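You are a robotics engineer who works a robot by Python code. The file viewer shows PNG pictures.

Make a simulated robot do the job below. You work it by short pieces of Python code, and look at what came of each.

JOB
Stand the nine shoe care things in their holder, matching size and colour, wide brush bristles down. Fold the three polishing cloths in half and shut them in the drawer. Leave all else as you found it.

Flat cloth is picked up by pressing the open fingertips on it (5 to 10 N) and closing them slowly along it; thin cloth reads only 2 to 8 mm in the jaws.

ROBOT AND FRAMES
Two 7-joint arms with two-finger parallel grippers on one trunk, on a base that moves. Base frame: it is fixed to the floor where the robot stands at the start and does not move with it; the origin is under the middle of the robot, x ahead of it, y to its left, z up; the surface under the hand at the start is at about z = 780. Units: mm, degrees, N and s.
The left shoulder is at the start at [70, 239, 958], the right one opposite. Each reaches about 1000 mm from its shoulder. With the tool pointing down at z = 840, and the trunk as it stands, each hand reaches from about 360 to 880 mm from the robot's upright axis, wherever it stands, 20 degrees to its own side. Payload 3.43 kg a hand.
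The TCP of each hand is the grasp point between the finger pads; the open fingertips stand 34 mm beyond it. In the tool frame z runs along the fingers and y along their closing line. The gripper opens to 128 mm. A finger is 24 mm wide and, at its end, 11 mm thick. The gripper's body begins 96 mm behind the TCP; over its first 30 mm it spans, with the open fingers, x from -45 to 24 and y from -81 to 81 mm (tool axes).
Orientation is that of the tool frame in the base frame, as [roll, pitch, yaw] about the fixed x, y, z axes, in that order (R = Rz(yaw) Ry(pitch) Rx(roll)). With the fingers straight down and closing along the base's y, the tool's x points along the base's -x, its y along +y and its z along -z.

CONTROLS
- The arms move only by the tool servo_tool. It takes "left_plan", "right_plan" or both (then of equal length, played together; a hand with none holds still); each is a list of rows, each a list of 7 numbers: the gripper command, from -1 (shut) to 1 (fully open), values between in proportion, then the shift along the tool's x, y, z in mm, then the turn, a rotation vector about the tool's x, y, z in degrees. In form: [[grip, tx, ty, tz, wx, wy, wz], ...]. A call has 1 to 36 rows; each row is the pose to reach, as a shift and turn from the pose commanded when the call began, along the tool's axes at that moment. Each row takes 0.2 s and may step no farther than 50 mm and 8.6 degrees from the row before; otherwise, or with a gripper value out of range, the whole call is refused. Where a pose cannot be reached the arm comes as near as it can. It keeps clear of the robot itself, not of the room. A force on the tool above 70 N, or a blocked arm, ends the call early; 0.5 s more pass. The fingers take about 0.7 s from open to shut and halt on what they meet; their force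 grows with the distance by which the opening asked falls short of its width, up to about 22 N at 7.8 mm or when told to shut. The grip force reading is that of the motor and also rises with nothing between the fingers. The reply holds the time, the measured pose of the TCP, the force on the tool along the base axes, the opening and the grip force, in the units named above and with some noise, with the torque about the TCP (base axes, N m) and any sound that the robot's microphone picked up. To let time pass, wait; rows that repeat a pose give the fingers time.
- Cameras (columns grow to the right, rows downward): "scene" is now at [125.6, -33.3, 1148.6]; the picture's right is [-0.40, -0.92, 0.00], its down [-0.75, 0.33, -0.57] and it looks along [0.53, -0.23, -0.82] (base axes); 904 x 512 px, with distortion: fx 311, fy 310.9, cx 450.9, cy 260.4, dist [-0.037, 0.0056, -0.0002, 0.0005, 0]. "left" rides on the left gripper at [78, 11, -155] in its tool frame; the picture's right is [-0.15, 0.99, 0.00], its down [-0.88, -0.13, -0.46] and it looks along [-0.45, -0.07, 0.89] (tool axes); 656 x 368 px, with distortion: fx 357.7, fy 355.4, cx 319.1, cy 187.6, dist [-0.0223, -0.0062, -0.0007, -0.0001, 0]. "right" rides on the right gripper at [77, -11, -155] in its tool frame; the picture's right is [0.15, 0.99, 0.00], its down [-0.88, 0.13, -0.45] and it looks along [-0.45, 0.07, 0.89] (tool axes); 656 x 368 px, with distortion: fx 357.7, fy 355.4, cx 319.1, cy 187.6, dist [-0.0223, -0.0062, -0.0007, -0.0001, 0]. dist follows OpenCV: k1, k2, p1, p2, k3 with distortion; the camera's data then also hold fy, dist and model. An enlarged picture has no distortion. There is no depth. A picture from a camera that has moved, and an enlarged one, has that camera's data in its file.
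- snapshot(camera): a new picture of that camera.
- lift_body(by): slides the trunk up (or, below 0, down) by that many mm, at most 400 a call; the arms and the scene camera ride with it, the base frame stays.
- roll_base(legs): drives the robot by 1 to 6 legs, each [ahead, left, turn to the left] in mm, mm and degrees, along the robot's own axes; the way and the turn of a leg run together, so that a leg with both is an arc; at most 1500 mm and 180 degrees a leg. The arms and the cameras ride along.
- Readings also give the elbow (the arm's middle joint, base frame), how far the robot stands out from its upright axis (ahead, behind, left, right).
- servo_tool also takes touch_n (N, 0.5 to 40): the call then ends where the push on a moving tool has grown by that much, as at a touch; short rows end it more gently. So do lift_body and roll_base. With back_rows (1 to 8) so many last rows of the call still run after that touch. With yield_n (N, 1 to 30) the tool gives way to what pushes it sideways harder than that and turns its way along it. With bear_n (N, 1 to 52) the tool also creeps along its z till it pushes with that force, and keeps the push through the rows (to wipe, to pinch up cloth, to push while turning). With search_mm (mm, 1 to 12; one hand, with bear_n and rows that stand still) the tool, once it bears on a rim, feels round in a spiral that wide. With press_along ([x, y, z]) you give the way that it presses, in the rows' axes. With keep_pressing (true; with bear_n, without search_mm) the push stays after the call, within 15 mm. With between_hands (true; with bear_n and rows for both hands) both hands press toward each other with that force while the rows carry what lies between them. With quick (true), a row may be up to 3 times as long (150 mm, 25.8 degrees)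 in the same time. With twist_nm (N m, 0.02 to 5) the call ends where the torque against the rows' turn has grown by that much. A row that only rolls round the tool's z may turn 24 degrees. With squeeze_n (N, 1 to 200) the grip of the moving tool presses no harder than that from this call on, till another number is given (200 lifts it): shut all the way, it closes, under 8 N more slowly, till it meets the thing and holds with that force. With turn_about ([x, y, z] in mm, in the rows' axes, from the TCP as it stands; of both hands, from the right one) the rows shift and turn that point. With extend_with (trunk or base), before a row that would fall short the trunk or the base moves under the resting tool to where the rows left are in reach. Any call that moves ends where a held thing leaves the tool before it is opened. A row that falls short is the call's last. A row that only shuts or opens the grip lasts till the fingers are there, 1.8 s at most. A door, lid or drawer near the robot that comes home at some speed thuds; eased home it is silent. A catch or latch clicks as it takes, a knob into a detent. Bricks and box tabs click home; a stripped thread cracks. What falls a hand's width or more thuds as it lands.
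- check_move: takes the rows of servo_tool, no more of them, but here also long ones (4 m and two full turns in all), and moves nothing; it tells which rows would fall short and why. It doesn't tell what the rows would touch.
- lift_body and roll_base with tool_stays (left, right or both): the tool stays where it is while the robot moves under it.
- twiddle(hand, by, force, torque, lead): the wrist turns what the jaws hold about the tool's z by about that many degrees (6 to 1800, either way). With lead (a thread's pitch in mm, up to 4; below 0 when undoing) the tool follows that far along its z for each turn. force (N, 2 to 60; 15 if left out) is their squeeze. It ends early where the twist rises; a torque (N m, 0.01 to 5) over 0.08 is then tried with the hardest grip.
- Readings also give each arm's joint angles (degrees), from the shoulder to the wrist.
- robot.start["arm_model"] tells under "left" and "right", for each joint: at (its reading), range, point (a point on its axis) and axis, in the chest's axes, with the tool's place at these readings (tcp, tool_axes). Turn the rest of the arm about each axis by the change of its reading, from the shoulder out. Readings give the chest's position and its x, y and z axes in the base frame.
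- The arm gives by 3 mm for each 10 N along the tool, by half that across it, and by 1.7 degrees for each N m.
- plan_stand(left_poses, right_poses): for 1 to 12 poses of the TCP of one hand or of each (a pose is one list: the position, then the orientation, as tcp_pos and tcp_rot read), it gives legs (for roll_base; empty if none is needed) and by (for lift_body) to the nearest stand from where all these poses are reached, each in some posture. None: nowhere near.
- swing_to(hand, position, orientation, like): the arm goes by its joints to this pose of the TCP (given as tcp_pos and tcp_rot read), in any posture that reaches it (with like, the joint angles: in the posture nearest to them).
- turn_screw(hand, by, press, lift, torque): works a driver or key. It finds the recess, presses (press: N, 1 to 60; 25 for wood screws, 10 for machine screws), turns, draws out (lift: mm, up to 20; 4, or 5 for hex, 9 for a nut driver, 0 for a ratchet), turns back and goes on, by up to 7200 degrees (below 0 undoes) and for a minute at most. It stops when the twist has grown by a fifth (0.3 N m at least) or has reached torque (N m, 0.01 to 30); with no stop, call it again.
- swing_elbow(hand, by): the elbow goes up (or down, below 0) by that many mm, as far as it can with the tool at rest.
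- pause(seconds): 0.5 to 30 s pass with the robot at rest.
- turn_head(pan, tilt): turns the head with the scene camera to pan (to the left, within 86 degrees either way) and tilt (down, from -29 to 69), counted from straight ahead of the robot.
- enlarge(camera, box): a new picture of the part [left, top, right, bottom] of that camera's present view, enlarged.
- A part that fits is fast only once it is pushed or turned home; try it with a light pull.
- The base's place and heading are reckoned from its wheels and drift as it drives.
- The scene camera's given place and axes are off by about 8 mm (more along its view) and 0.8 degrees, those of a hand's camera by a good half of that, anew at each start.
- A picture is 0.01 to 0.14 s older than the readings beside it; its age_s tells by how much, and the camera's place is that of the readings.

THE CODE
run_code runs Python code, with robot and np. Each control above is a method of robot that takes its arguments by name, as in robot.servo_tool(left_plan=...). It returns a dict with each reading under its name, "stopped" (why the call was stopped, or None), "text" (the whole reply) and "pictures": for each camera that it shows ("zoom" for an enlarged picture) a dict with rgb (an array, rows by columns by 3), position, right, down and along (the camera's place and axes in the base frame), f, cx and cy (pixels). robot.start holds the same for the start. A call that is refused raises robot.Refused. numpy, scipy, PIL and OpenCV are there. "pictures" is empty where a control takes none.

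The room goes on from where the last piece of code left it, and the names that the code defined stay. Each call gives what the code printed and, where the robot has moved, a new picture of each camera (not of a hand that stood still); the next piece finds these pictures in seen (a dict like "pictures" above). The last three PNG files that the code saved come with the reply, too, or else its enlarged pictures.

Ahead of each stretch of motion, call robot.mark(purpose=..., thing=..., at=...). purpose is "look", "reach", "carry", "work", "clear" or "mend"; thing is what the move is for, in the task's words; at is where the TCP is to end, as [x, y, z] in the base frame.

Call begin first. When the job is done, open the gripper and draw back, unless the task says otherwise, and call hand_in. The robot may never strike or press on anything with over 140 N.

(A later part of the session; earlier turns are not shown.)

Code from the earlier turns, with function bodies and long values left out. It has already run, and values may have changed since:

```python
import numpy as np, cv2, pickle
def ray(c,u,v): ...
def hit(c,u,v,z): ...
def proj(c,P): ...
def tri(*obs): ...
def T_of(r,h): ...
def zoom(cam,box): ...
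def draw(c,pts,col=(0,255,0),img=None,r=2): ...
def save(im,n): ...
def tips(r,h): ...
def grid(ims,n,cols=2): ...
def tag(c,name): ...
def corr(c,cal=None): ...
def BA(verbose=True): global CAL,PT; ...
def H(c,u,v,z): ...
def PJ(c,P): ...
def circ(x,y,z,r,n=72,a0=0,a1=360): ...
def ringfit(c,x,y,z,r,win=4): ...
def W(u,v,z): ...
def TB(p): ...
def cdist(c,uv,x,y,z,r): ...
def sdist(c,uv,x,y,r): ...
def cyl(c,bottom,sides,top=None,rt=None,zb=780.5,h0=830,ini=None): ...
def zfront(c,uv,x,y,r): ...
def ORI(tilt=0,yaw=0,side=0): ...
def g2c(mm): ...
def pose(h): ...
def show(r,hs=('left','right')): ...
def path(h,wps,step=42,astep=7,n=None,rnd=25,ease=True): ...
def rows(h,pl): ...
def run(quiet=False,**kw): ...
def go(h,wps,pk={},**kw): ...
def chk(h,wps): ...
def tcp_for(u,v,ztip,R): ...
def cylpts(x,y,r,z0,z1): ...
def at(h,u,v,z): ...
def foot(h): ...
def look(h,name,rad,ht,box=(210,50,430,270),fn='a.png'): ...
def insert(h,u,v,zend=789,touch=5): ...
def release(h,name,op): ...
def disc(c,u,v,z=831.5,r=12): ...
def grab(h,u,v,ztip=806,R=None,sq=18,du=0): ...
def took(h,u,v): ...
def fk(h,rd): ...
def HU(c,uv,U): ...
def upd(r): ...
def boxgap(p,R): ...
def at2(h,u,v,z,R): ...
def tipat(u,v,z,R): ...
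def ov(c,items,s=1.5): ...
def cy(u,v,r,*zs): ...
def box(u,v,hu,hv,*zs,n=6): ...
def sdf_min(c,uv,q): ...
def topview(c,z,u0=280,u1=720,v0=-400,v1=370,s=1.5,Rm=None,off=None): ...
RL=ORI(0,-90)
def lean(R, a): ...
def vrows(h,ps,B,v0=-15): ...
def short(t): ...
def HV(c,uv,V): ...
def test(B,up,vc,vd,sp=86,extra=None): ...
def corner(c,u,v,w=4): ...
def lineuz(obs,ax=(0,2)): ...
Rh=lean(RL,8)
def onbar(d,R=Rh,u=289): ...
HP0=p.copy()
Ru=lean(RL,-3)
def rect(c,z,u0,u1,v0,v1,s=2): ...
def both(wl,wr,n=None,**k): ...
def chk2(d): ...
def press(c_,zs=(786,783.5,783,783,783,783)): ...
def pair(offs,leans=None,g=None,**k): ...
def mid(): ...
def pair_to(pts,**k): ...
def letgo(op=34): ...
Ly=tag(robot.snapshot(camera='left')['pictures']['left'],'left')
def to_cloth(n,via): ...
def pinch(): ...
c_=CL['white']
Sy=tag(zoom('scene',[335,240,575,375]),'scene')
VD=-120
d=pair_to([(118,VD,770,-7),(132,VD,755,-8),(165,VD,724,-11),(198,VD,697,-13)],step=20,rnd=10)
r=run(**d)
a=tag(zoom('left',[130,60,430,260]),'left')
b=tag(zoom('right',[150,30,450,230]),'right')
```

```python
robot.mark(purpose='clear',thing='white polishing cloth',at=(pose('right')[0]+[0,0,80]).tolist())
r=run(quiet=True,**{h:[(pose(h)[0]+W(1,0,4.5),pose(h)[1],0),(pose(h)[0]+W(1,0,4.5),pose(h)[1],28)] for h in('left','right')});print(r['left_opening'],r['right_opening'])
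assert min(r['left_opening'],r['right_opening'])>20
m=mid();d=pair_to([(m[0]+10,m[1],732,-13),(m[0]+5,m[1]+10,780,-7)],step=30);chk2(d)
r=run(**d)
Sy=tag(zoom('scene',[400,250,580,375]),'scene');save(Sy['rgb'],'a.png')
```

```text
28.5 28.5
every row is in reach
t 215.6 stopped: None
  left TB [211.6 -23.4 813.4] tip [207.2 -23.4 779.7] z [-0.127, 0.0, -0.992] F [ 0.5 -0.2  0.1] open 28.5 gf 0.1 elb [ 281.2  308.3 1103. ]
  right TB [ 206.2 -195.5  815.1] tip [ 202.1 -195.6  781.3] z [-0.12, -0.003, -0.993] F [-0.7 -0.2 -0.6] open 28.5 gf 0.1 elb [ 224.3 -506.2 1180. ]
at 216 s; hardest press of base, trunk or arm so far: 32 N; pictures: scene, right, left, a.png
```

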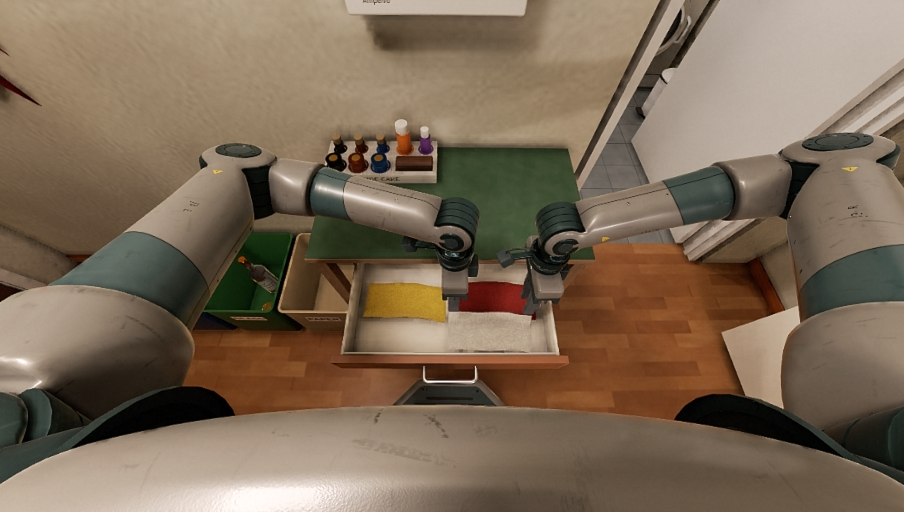

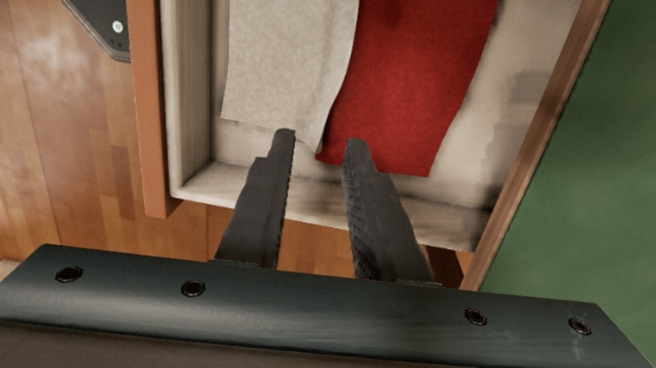

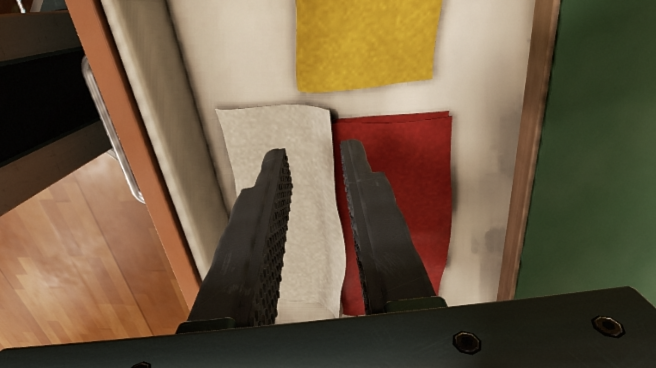

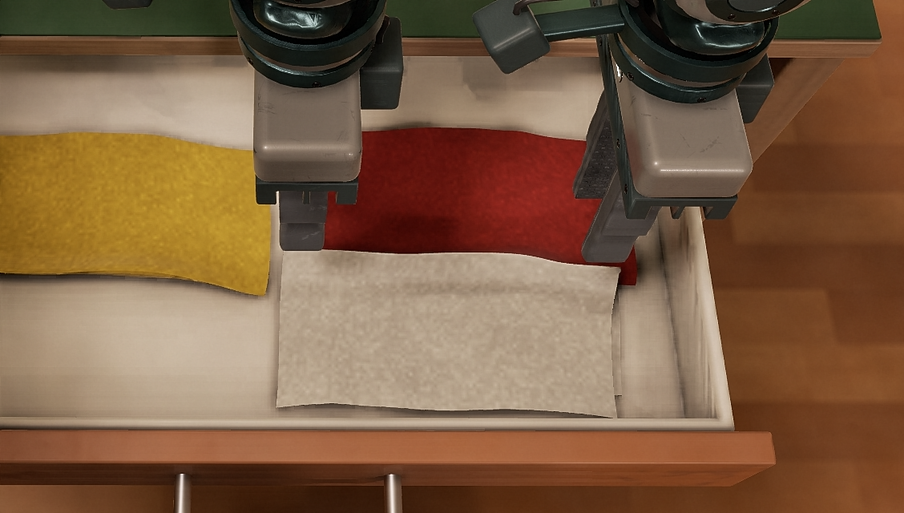

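```python
a=tag(zoom('left',[195,75,475,235]),'left');b=tag(zoom('right',[195,40,455,190]),'right')
save(cv2.resize(a['rgb'],None,fx=1.5,fy=1.5,interpolation=cv2.INTER_CUBIC),'a.png');save(cv2.resize(b['rgb'],None,fx=1.5,fy=1.5,interpolation=cv2.INTER_CUBIC),'b.png')
print([TB(H(Sy,*uv,688)) for uv in [(276,408),(616,417),(622,395),(619,268),(284,252)]])
```

```text
[array([115.5,  -8.9, 688. ]), array([ 110.1, -214.4,  688. ]), array([ 123.2, -219.7,  688. ]), array([ 203.2, -227.8,  688. ]), array([213.7, -13.6, 688. ])]
at 216 s; hardest press of base, trunk or arm so far: 32 N; pictures: a.png, b.png
```

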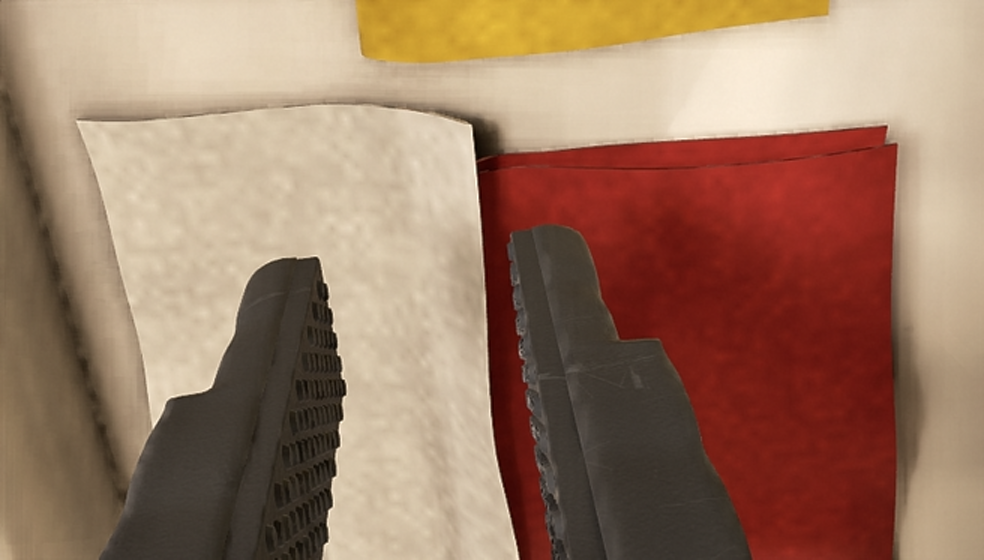

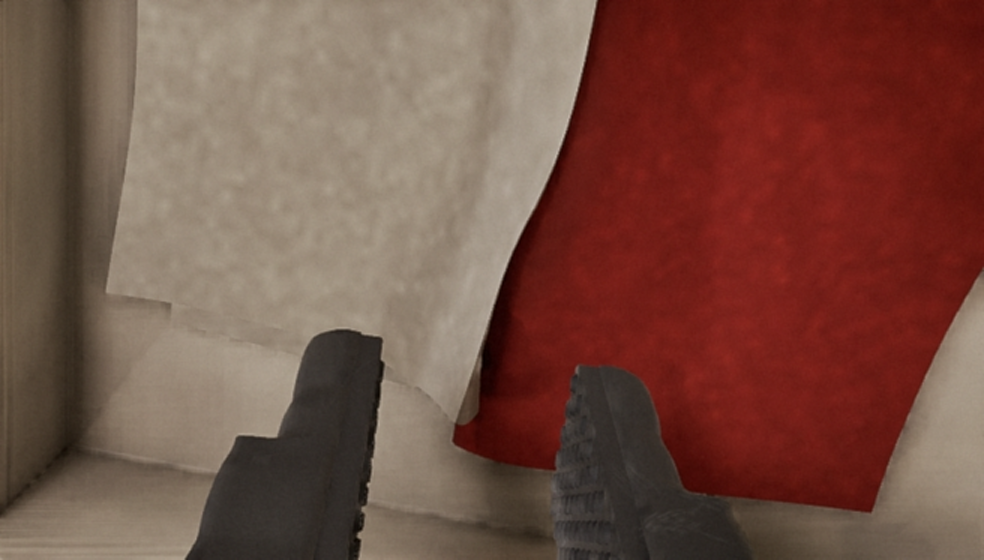

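```python
for n,o1,o2 in [('foldL',(a,472/1.5,124/1.5),(Sy,284,251)),('foldR',(b,457/1.5,421/1.5),(Sy,619,268)),('cornerL',(a,77/1.5,121/1.5),(Sy,276,408)),('cornerR',(b,107/1.5,290/1.5),(Sy,616,417)),('redR',(b,454/1.5,441/1.5),(Sy,636,285))]:
    p,e=tri((corr(o1[0]),*o1[1:]),(corr(o2[0]),*o2[1:]));print(n,TB(p),np.round(e,1))
edge=np.array([(330,252),(380,253),(430,254),(480,253),(520,255),(560,261),(600,265)])
for c_,uv in [(b,(594/1.5,10/1.5)),(b,(570/1.5,120/1.5)),(b,(515/1.5,255/1.5)),(a,(486/1.5,300/1.5)),(a,(505/1.5,500/1.5))]:
    best=min((abs(np.interp(q[0],edge[:,0],edge[:,1])-q[1]),z) for z in np.arange(680,730,.5) for q in PJ(Sy,H(c_,*uv,z)));print(TB(H(c_,*uv,best[1])),round(best[0],1))
```

```text
foldL [208.8 -13.6 704.8] [0. 0.]
foldR [ 195.  -221.4  715.1] [1.1 1.1]
cornerL [115.5  -8.6 687.7] [0.3 0.3]
cornerR [ 109.9 -214.8  690.3] [1. 1.]
redR [ 192.9 -238.4  686.5] [0.8 0.8]
[ 208.9 -140.4  700. ] 0.1
[ 207.9 -161.1  700. ] 0.1
[ 201.5 -188.   706.5] 0.1
[207.3 -52.7 706.5] 0.1
[ 206.  -104.6  707.5] 0.0
at 216 s; hardest press of base, trunk or arm so far: 32 N; pictures: none, as the robot has not moved
```

```python
Sall=tag(zoom('scene',[335,250,500,345]),'scene');Ln=tag(robot.snapshot(camera='left')['pictures']['left'],'left')
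def edge_of(c,test,x0,x1,y0,y1):
    f=c['rgb'].astype(float);m=test(f);return np.array([(x,y0+np.nonzero(m[y0:y1,x])[0].max()+.5) for x in range(x0,x1,4) if m[y0:y1,x].any()])
isy=lambda f:(f[...,0]>70)&(f[...,2]<.4*f[...,0])&(f[...,1]>.6*f[...,0])
ey=edge_of(Sall,isy,170,600,200,450)
def heights(c,test,ys,xr,cs,e,side):
    m=test(c['rgb'].astype(float))
    for y in ys:
        xs=np.nonzero(m[y,xr[0]:xr[1]])[0]
        if len(xs)==0: continue
        x=xr[0]+(xs.min()-.5 if side<0 else xs.max()+.5)
        best=min((abs(np.interp(q[0],e[:,0],e[:,1])-q[1]),z) for z in np.arange(675,730,.5) for q in PJ(cs,H(c,x,y,z)));print('  ',TB(H(c,x,y,best[1])),round(best[0],1))
print('yellow now');heights(Ln,isy,[3,30,60,85],(270,380),Sall,ey,-1)
print('yellow earlier');heights(Ly,isy,[100,130,170,210,250,290],(285,345),Sall,ey,-1)
save(Sall['rgb'],'a.png')
```

```text
yellow now
   [194.   58.2 696. ] 0.2
   [192.2  41.8 697. ] 0.0
   [188.2  22.  693.5] 0.2
   [185.3   3.7 689.5] 0.2
yellow earlier
   [197.2 205.9 700. ] 0.1
   [196.5 184.9 702.5] 0.1
   [195.4 152.3 700. ] 0.0
   [194.9 117.5 701.5] 0.1
   [195.3  73.8 697. ] 0.1
   [188.1  42.  711. ] 0.0
at 216 s; hardest press of base, trunk or arm so far: 32 N; pictures: a.png
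```

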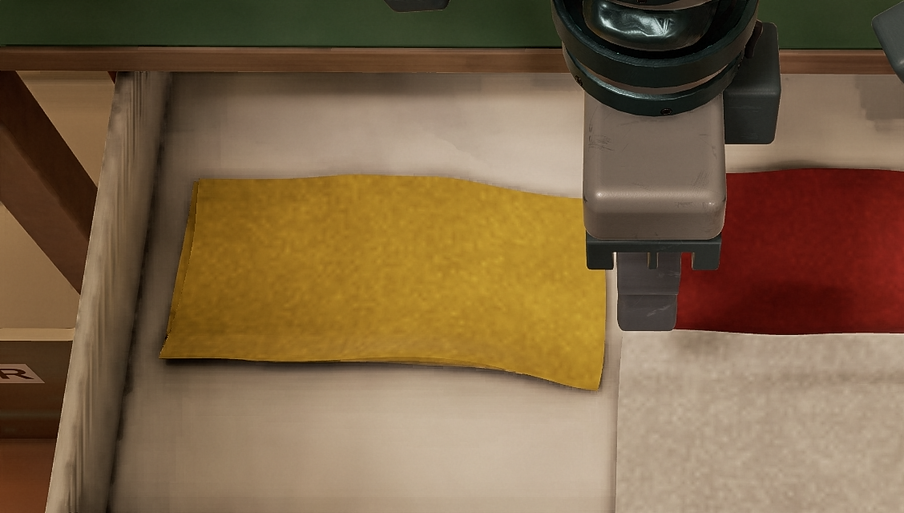

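```python
wl=[(tipat(188,-28,735,RL),RL,0),(tipat(192,-28,714,RL),RL,0)];wr=[(tipat(178,-212,738,RL),RL,0),(tipat(178,-212,720,RL),RL,0)]
d=both(wl,wr,step=22);chk2(d)
robot.mark(purpose='work',thing='white polishing cloth: smooth the fold flat',at=tipat(204,-212,695,RL).tolist())
r=run(**d)
d=dict(left=[(tipat(u,-28,z,RL),RL,0) for u,z in [(198,709),(204,703),(209,698),(212,693)]],right=[(tipat(u,-212,z,RL),RL,0) for u,z in [(186,714),(194,707),(201,700),(204,695)]])
r=run(**d,touch_n=4)
a=tag(zoom('left',[130,60,430,260]),'left');b=tag(zoom('right',[150,30,450,230]),'right');grid([a['rgb'],b['rgb']],'a.png')
```

```text
every row is in reach
t 217.1 stopped: None
  left TB [192.  -28.5 747.7] tip [192.  -28.5 713.7] z [0.002, -0.0, -1.0] F [ 0.3 -0.4  0.8] open 0.0 gf 16.6 elb [ 263.5  292.9 1063. ]
  right TB [ 176.6 -212.5  753. ] tip [ 176.4 -212.4  719. ] z [-0.007, 0.005, -1.0] F [-0.2 -0.7  0.1] open 0.0 gf 17.7 elb [ 197.6 -517.6 1134. ]
t 219.2 stopped: None
  left TB [212.  -27.6 727.5] tip [212.  -27.6 693.5] z [0.002, -0.0, -1.0] F [ 0.1 -0.3  0.6] open 0.0 gf 16.8 elb [ 261.  294. 1059.]
  right TB [ 204.6 -211.8  729.6] tip [ 204.6 -211.9  695.6] z [-0.0, -0.003, -1.0] F [-0.3 -0.  -0.2] open 0.0 gf 16.9 elb [ 202.5 -508.2 1127. ]
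at 219 s; hardest press of base, trunk or arm so far: 32 N; pictures: scene, right, left, a.png
```

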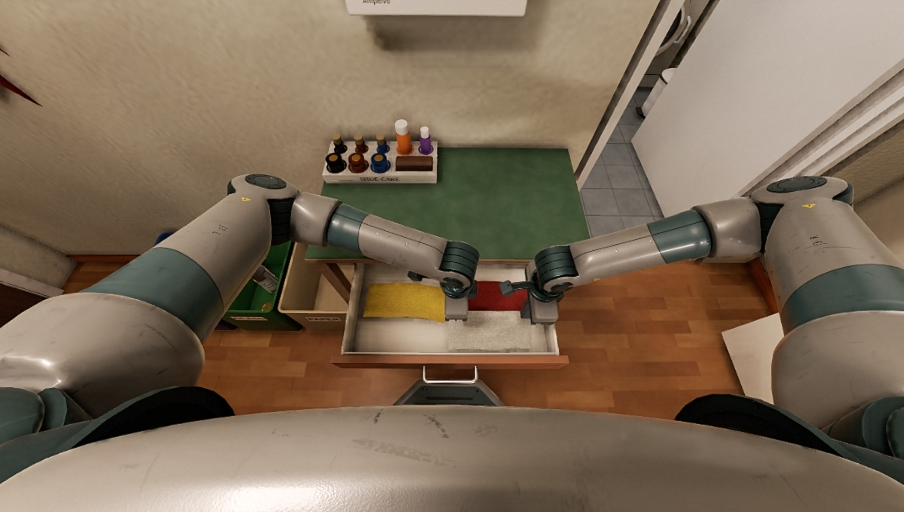

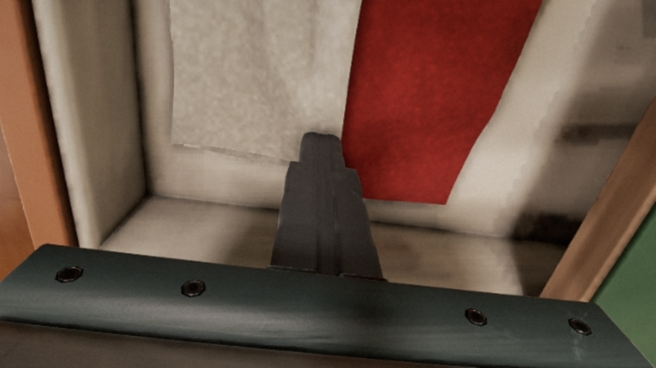

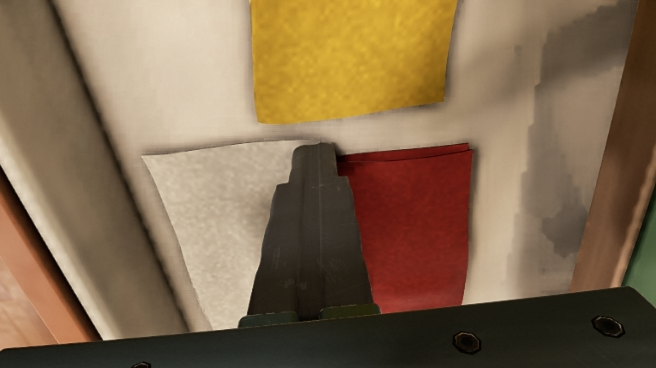

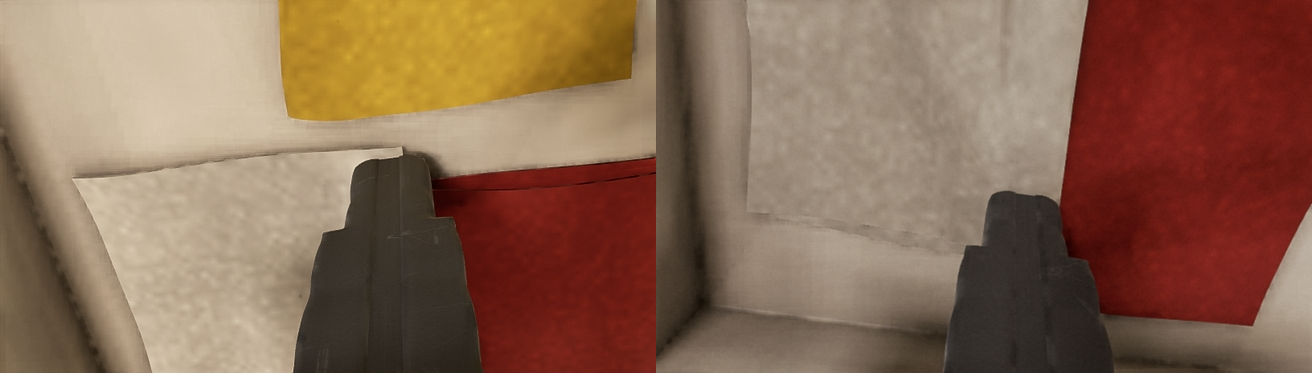

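```python
robot.mark(purpose='clear',thing='white polishing cloth',at=(pose('right')[0]+[0,0,85]).tolist())
d=pair([(0,0,30),(-5,15,85)],g=[0,24],step=30);chk2(d);r=run(**d)
Sy=tag(zoom('scene',[400,250,580,375]),'scene');save(Sy['rgb'],'c.png')
a=tag(zoom('left',[195,75,475,235]),'left');b=tag(zoom('right',[195,40,455,190]),'right')
save(cv2.resize(a['rgb'],None,fx=1.5,fy=1.5,interpolation=cv2.INTER_CUBIC),'a.png');save(cv2.resize(b['rgb'],None,fx=1.5,fy=1.5,interpolation=cv2.INTER_CUBIC),'b.png')
```

```text
every row is in reach
t 220.5 stopped: None
  left TB [207.5 -12.8 812.3] tip [207.6 -12.9 778.3] z [0.005, -0.002, -1.0] F [ 0.2 -0.5  0.1] open 23.7 gf 0.1 elb [ 280.   314.2 1101. ]
  right TB [ 199.1 -196.7  814.4] tip [ 199.2 -196.9  780.4] z [0.003, -0.005, -1.0] F [-0.4 -0.7 -1.3] open 23.7 gf 0.0 elb [ 220.4 -509.9 1172. ]
at 221 s; hardest press of base, trunk or arm so far: 32 N; pictures: scene, right, left, c.png, a.png, b.png
```

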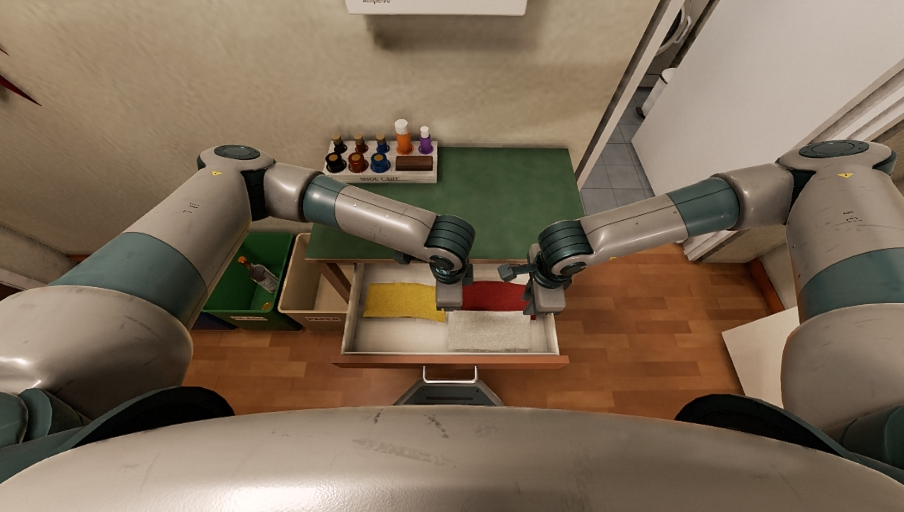

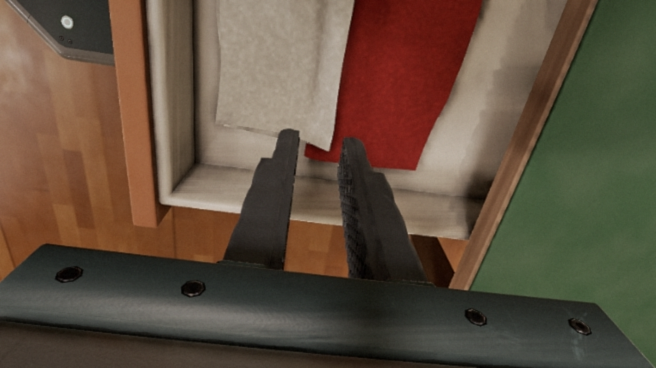

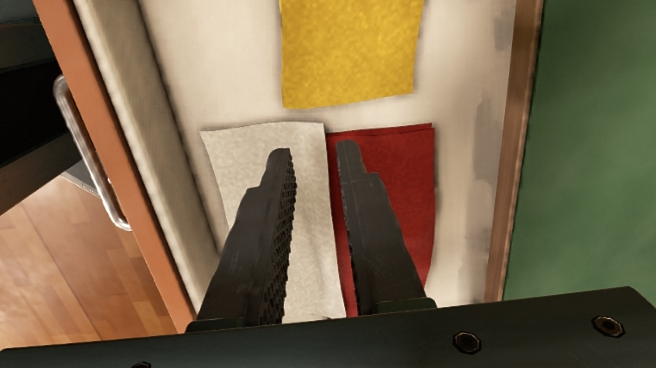

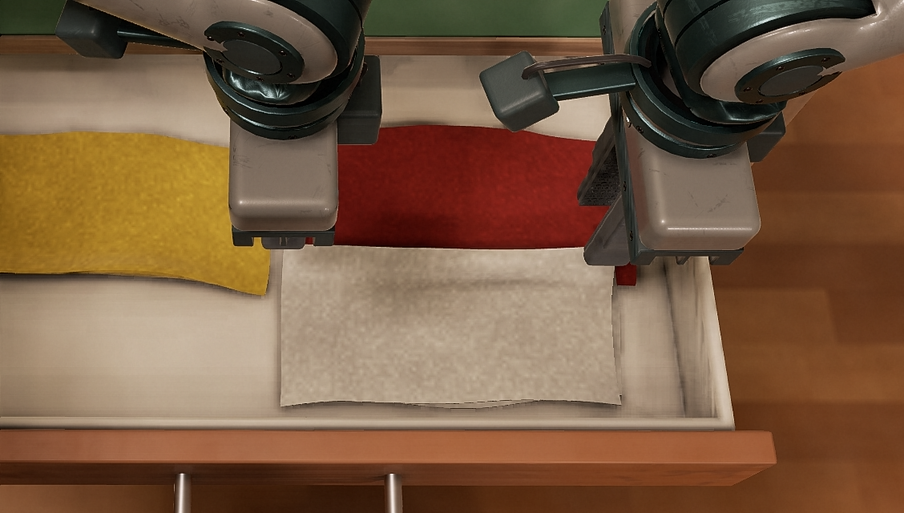

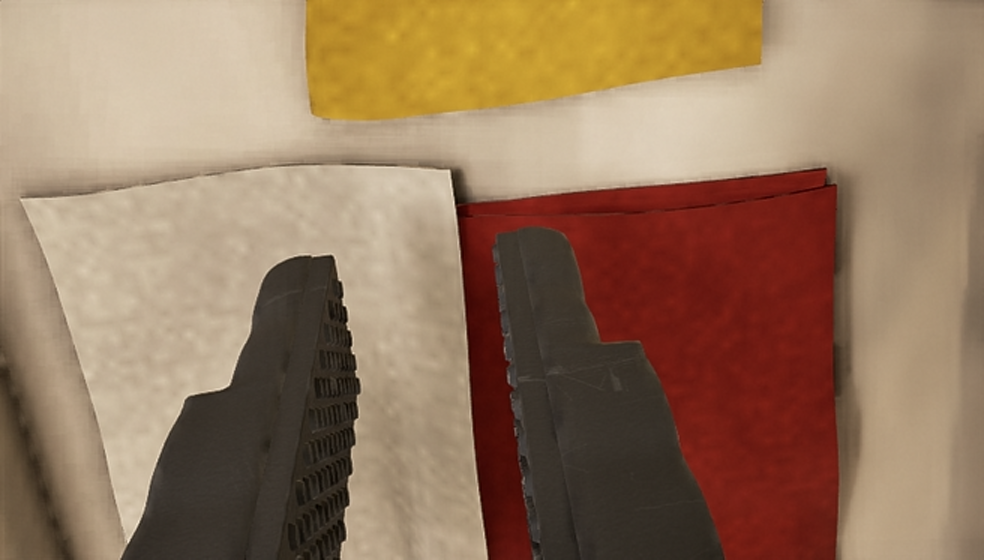

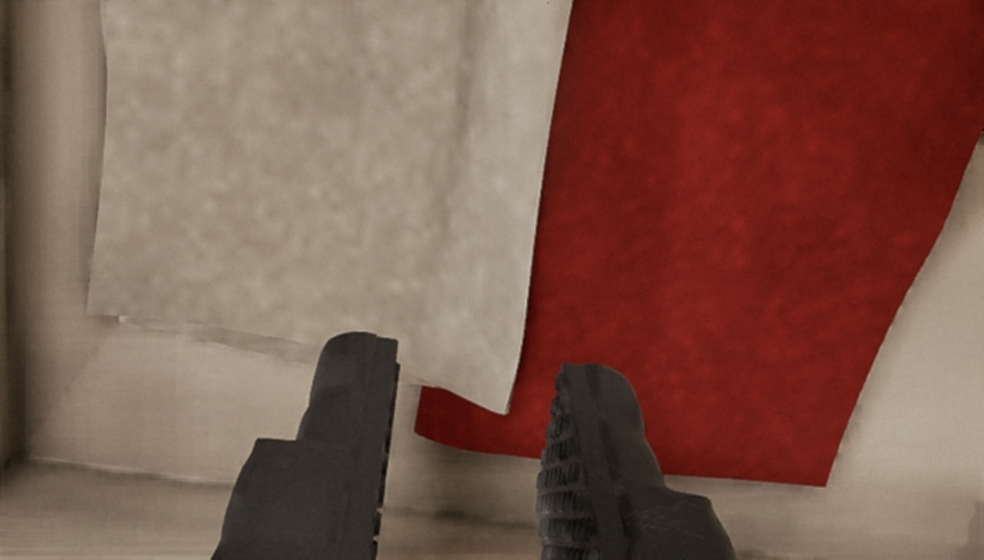

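```python
edge=np.array([(300,245),(340,245),(430,247),(520,248),(580,247)])
for c_,uv in [(b,(570/1.5,10/1.5)),(b,(545/1.5,170/1.5)),(a,(460/1.5,240/1.5)),(a,(480/1.5,500/1.5))]:
    best=min((abs(np.interp(q[0],edge[:,0],edge[:,1])-q[1]),z) for z in np.arange(680,730,.5) for q in PJ(Sy,H(c_,*uv,z)));print(TB(H(c_,*uv,best[1])))
Sh=tag(zoom('scene',[390,335,510,403]),'scene');save(draw(corr(Sh),[W(41.5,v,711) for v in (-60,-17,30)],r=4),'a.png')
tipe=W(44,-16.5,695.5)
wr=[(tipat(110,-60,792,RL),RL,25),(tipe+W(0,0,80)-34*Ru[:,2],Ru,25),(tipe+W(-3,0,35)-34*RL[:,2],RL,25),(tipe+W(-3,0,27)-34*lean(RL,3)[:,2],lean(RL,3),25)]
wl=[(tipat(250,130,835,RL),RL,50),(tipat(330,250,870,ORI(0,-60)),ORI(0,-60),100)]
d=both(wl,wr,step=30,rnd=20);chk2(d);print([(round(TB(x[0]-y[0])[1]),round(TB(x[0]-y[0])[0])) for x,y in zip(d['left'],d['right'])])
robot.mark(purpose='reach',thing='drawer handle',at=(tipe-34*Rh[:,2]).tolist())
r=run(**d)
```

```text
[ 211.6 -142.5  702.5]
[ 211.9 -172.9  701.5]
[213.4 -28.6 702. ]
[210.1 -91.5 709. ]
every row is in reach
[(185, 19), (187, 40), (189, 64), (192, 88), (194, 111), (196, 137), (202, 172), (210, 211), (221, 247), (241, 270), (259, 285), (267, 291)]
t 224.2 stopped: None
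  left TB [331.  249.5 904.8] tip [330.9 249.5 870.8] z [-0.001, 0.002, -1.0] F [0.  0.  0.1] open 99.5 gf 0.0 elb [ 180.5  542.7 1218. ]
  right TB [ 39.5 -16.7 757.1] tip [ 41.2 -16.9 723.1] z [0.051, -0.003, -0.999] F [-0.7 -0.3 -1.1] open 23.7 gf 0.0 elb [ 234.2 -280.7 1022. ]
at 224 s; hardest press of base, trunk or arm so far: 32 N; pictures: scene, right, left, a.png
```

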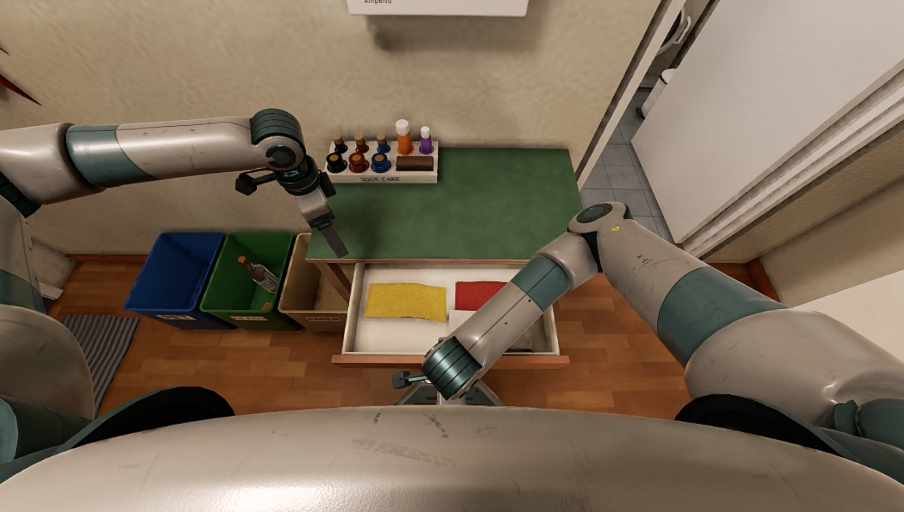

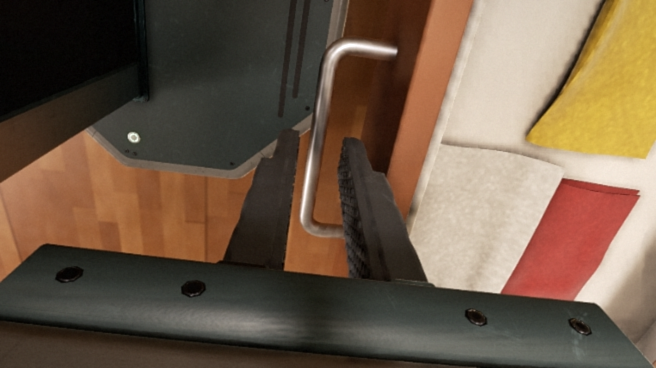

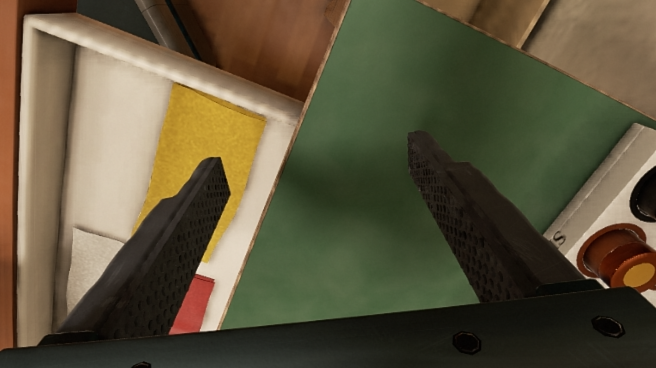

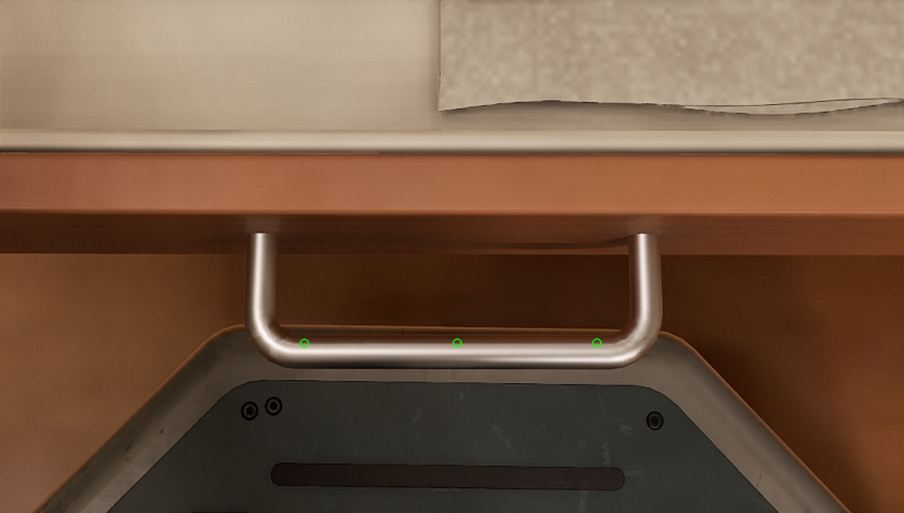

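```python
r=go('right',[(tipe-34*Rh[:,2],Rh,24)],pk=dict(step=12,ease=False))
p,R=pose('right');r=run(right=[(p,R,0)]);assert 7<r['right_opening']<12
p,R=pose('right');D=TB(HP0-p)[0];print(D)
robot.mark(purpose='work',thing='drawer: shut',at=HP0.tolist())
ds=[4,12,26,46,70,95,120,145,168,188,204,217,226,231]
r=run(right=[(p+W(x,0,0),R,0) for x in ds],yield_n=8)
p,R=pose('right');rem=TB(HP0-p)[0];print(rem)
r=run(right=[(p+W(x,0,0),R,0) for x in np.linspace(3,rem+6,9)],touch_n=12);print('left to go',TB(HP0-pose('right')[0]))
```

```text
t 225.4 stopped: None
  right TB [ 39.7 -16.9 729. ] tip [ 44.4 -16.8 695.3] z [0.139, 0.003, -0.99] F [-0.2 -0.8 -1. ] open 23.7 gf 0.1 elb [ 221.2 -275.  1004. ]
t 225.9 stopped: None
  right TB [ 39.4 -16.6 728.9] tip [ 44.1 -16.6 695.2] z [0.139, 0.0, -0.99] F [-0.7 -3.1  1.3] open 9.6 gf 21.9 elb [ 220.9 -274.  1004. ]
247.7743789106393
t 229.3 stopped: None
  right TB [267.  -17.4 729.7] tip [271.4 -17.2 696. ] z [0.13, 0.004, -0.991] F [-5.6 -2.2  0.9] open 9.6 gf 21.9 elb [ 273.6 -327.7 1098. ]
20.17493016035488
  !! heard: thud
t 231.5 stopped: None
  right TB [289.8 -17.4 729.8] tip [294.2 -17.3 696.1] z [0.129, 0.003, -0.992] F [-13.8  -2.4   2.4] open 9.6 gf 21.7 elb [ 276.4 -326.6 1103. ]
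left to go [-2.6  0.5 -0.2]
at 231 s; hardest press of base, trunk or arm so far: 32 N; pictures: scene, right
```

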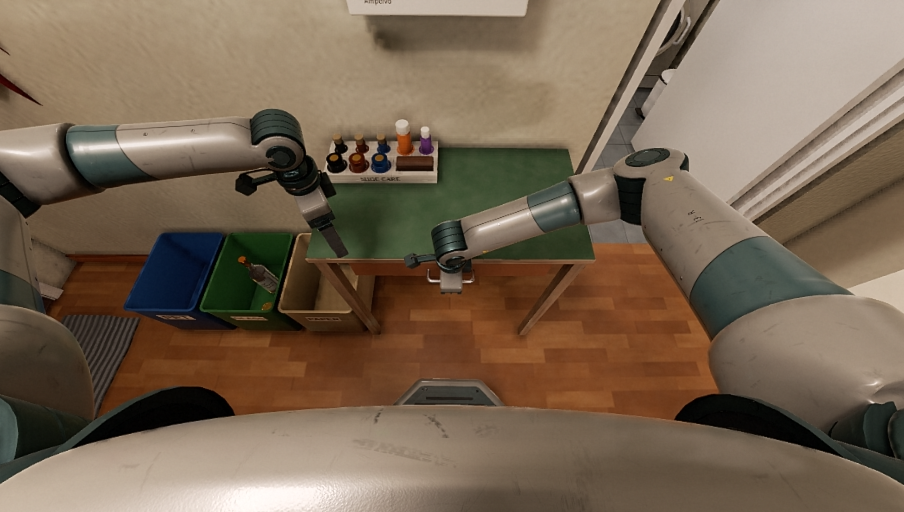

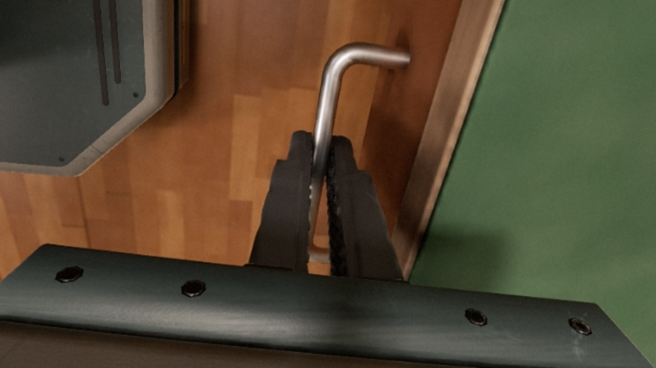

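```python
p,R=pose('right');robot.mark(purpose='clear',thing='drawer handle',at=tipat(270,-260,880,RL).tolist())
r=run(quiet=True,right=[(p+W(-3,0,0),R,22)])
p,R=pose('right')
wr=[(p-R[:,2]*105,R,22),(tipat(265,-120,850,RL),RL,70),(tipat(270,-290,880,ORI(0,-60)),ORI(0,-60),128)]
wl=[(tipat(280,300,880,ORI(0,-60)),ORI(0,-60),128)]
d=both(wl,wr,step=36,rnd=20);chk2(d);r=run(**d)
f1_=tag(zoom('scene',[305,105,455,195]),'scene');save(f1_['rgb'],'a.png')
f2_=tag(zoom('scene',[320,235,580,320]),'scene');save(draw(corr(f2_),[W(290,v,711) for v in (-60,-17,30)]+[W(325,43.9,710),W(325,-76.5,710)],r=3),'b.png')
```

```text
every row is in reach
t 235.4 stopped: None
  left TB [280.3 299.4 913.8] tip [280.2 299.6 879.8] z [-0.003, 0.005, -1.0] F [-0.  -0.4  0.5] open 125.8 gf 0.0 elb [ 121.1  588.5 1228. ]
  right TB [ 270.1 -290.5  914.1] tip [ 270.2 -290.5  880.1] z [0.002, -0.001, -1.0] F [-0.1  0.3 -0.6] open 128.0 gf 0.1 elb [ 159.6 -588.9 1270. ]
at 235 s; hardest press of base, trunk or arm so far: 32 N; pictures: scene, right, left, a.png, b.png
```

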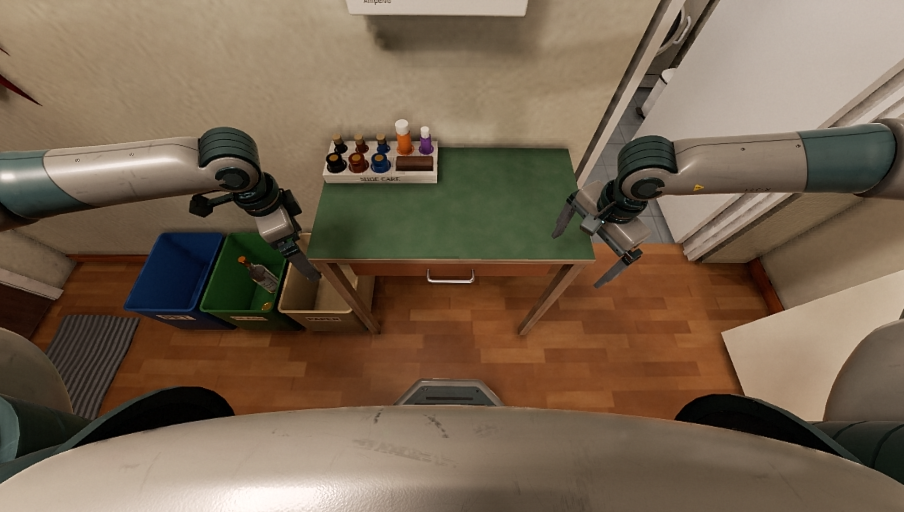

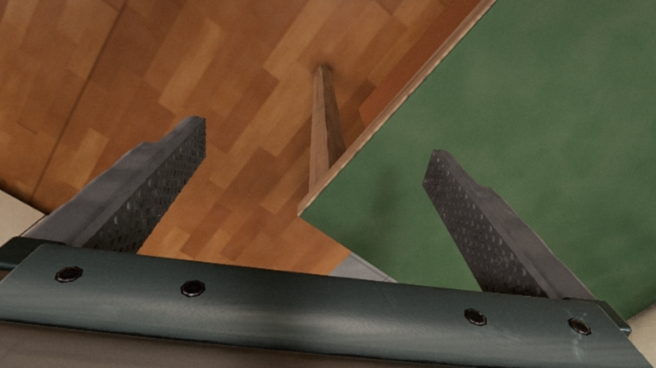

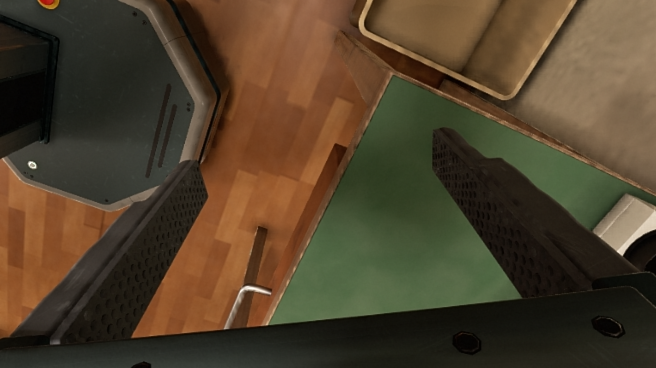

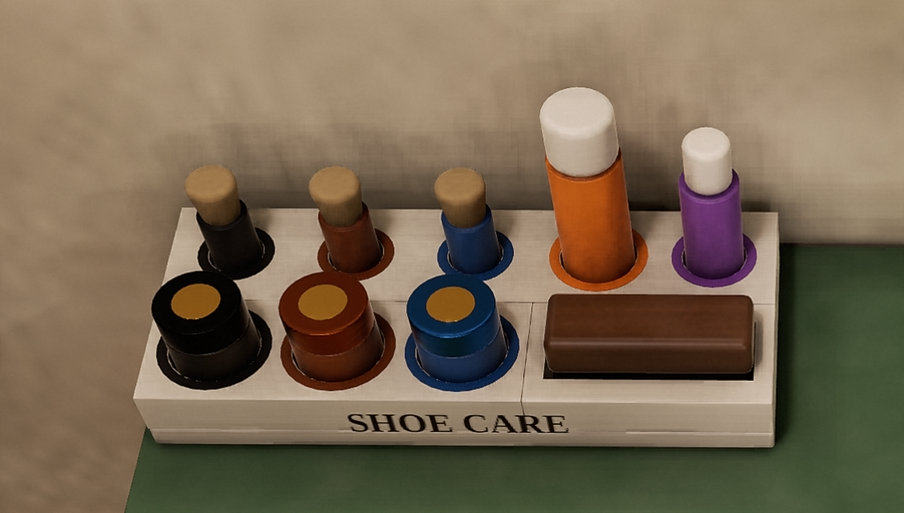

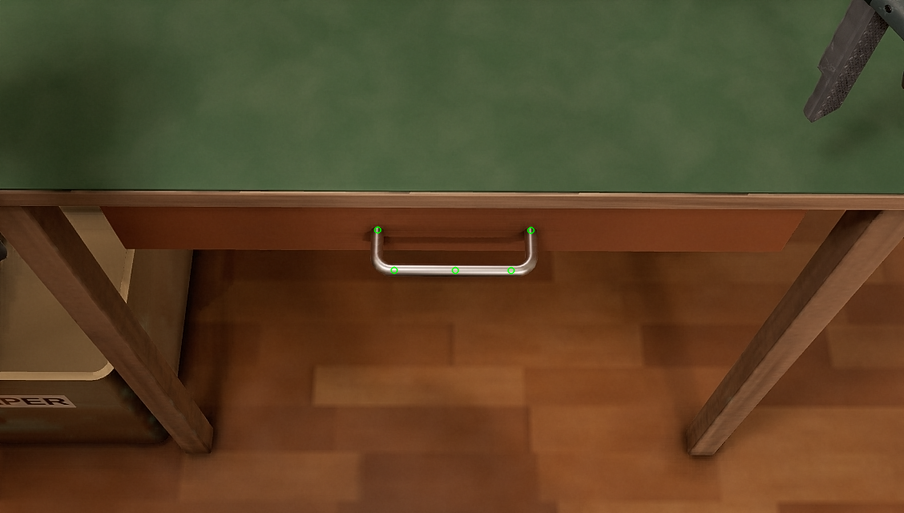

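Request:
hand_in()

```text
Handed in.
```

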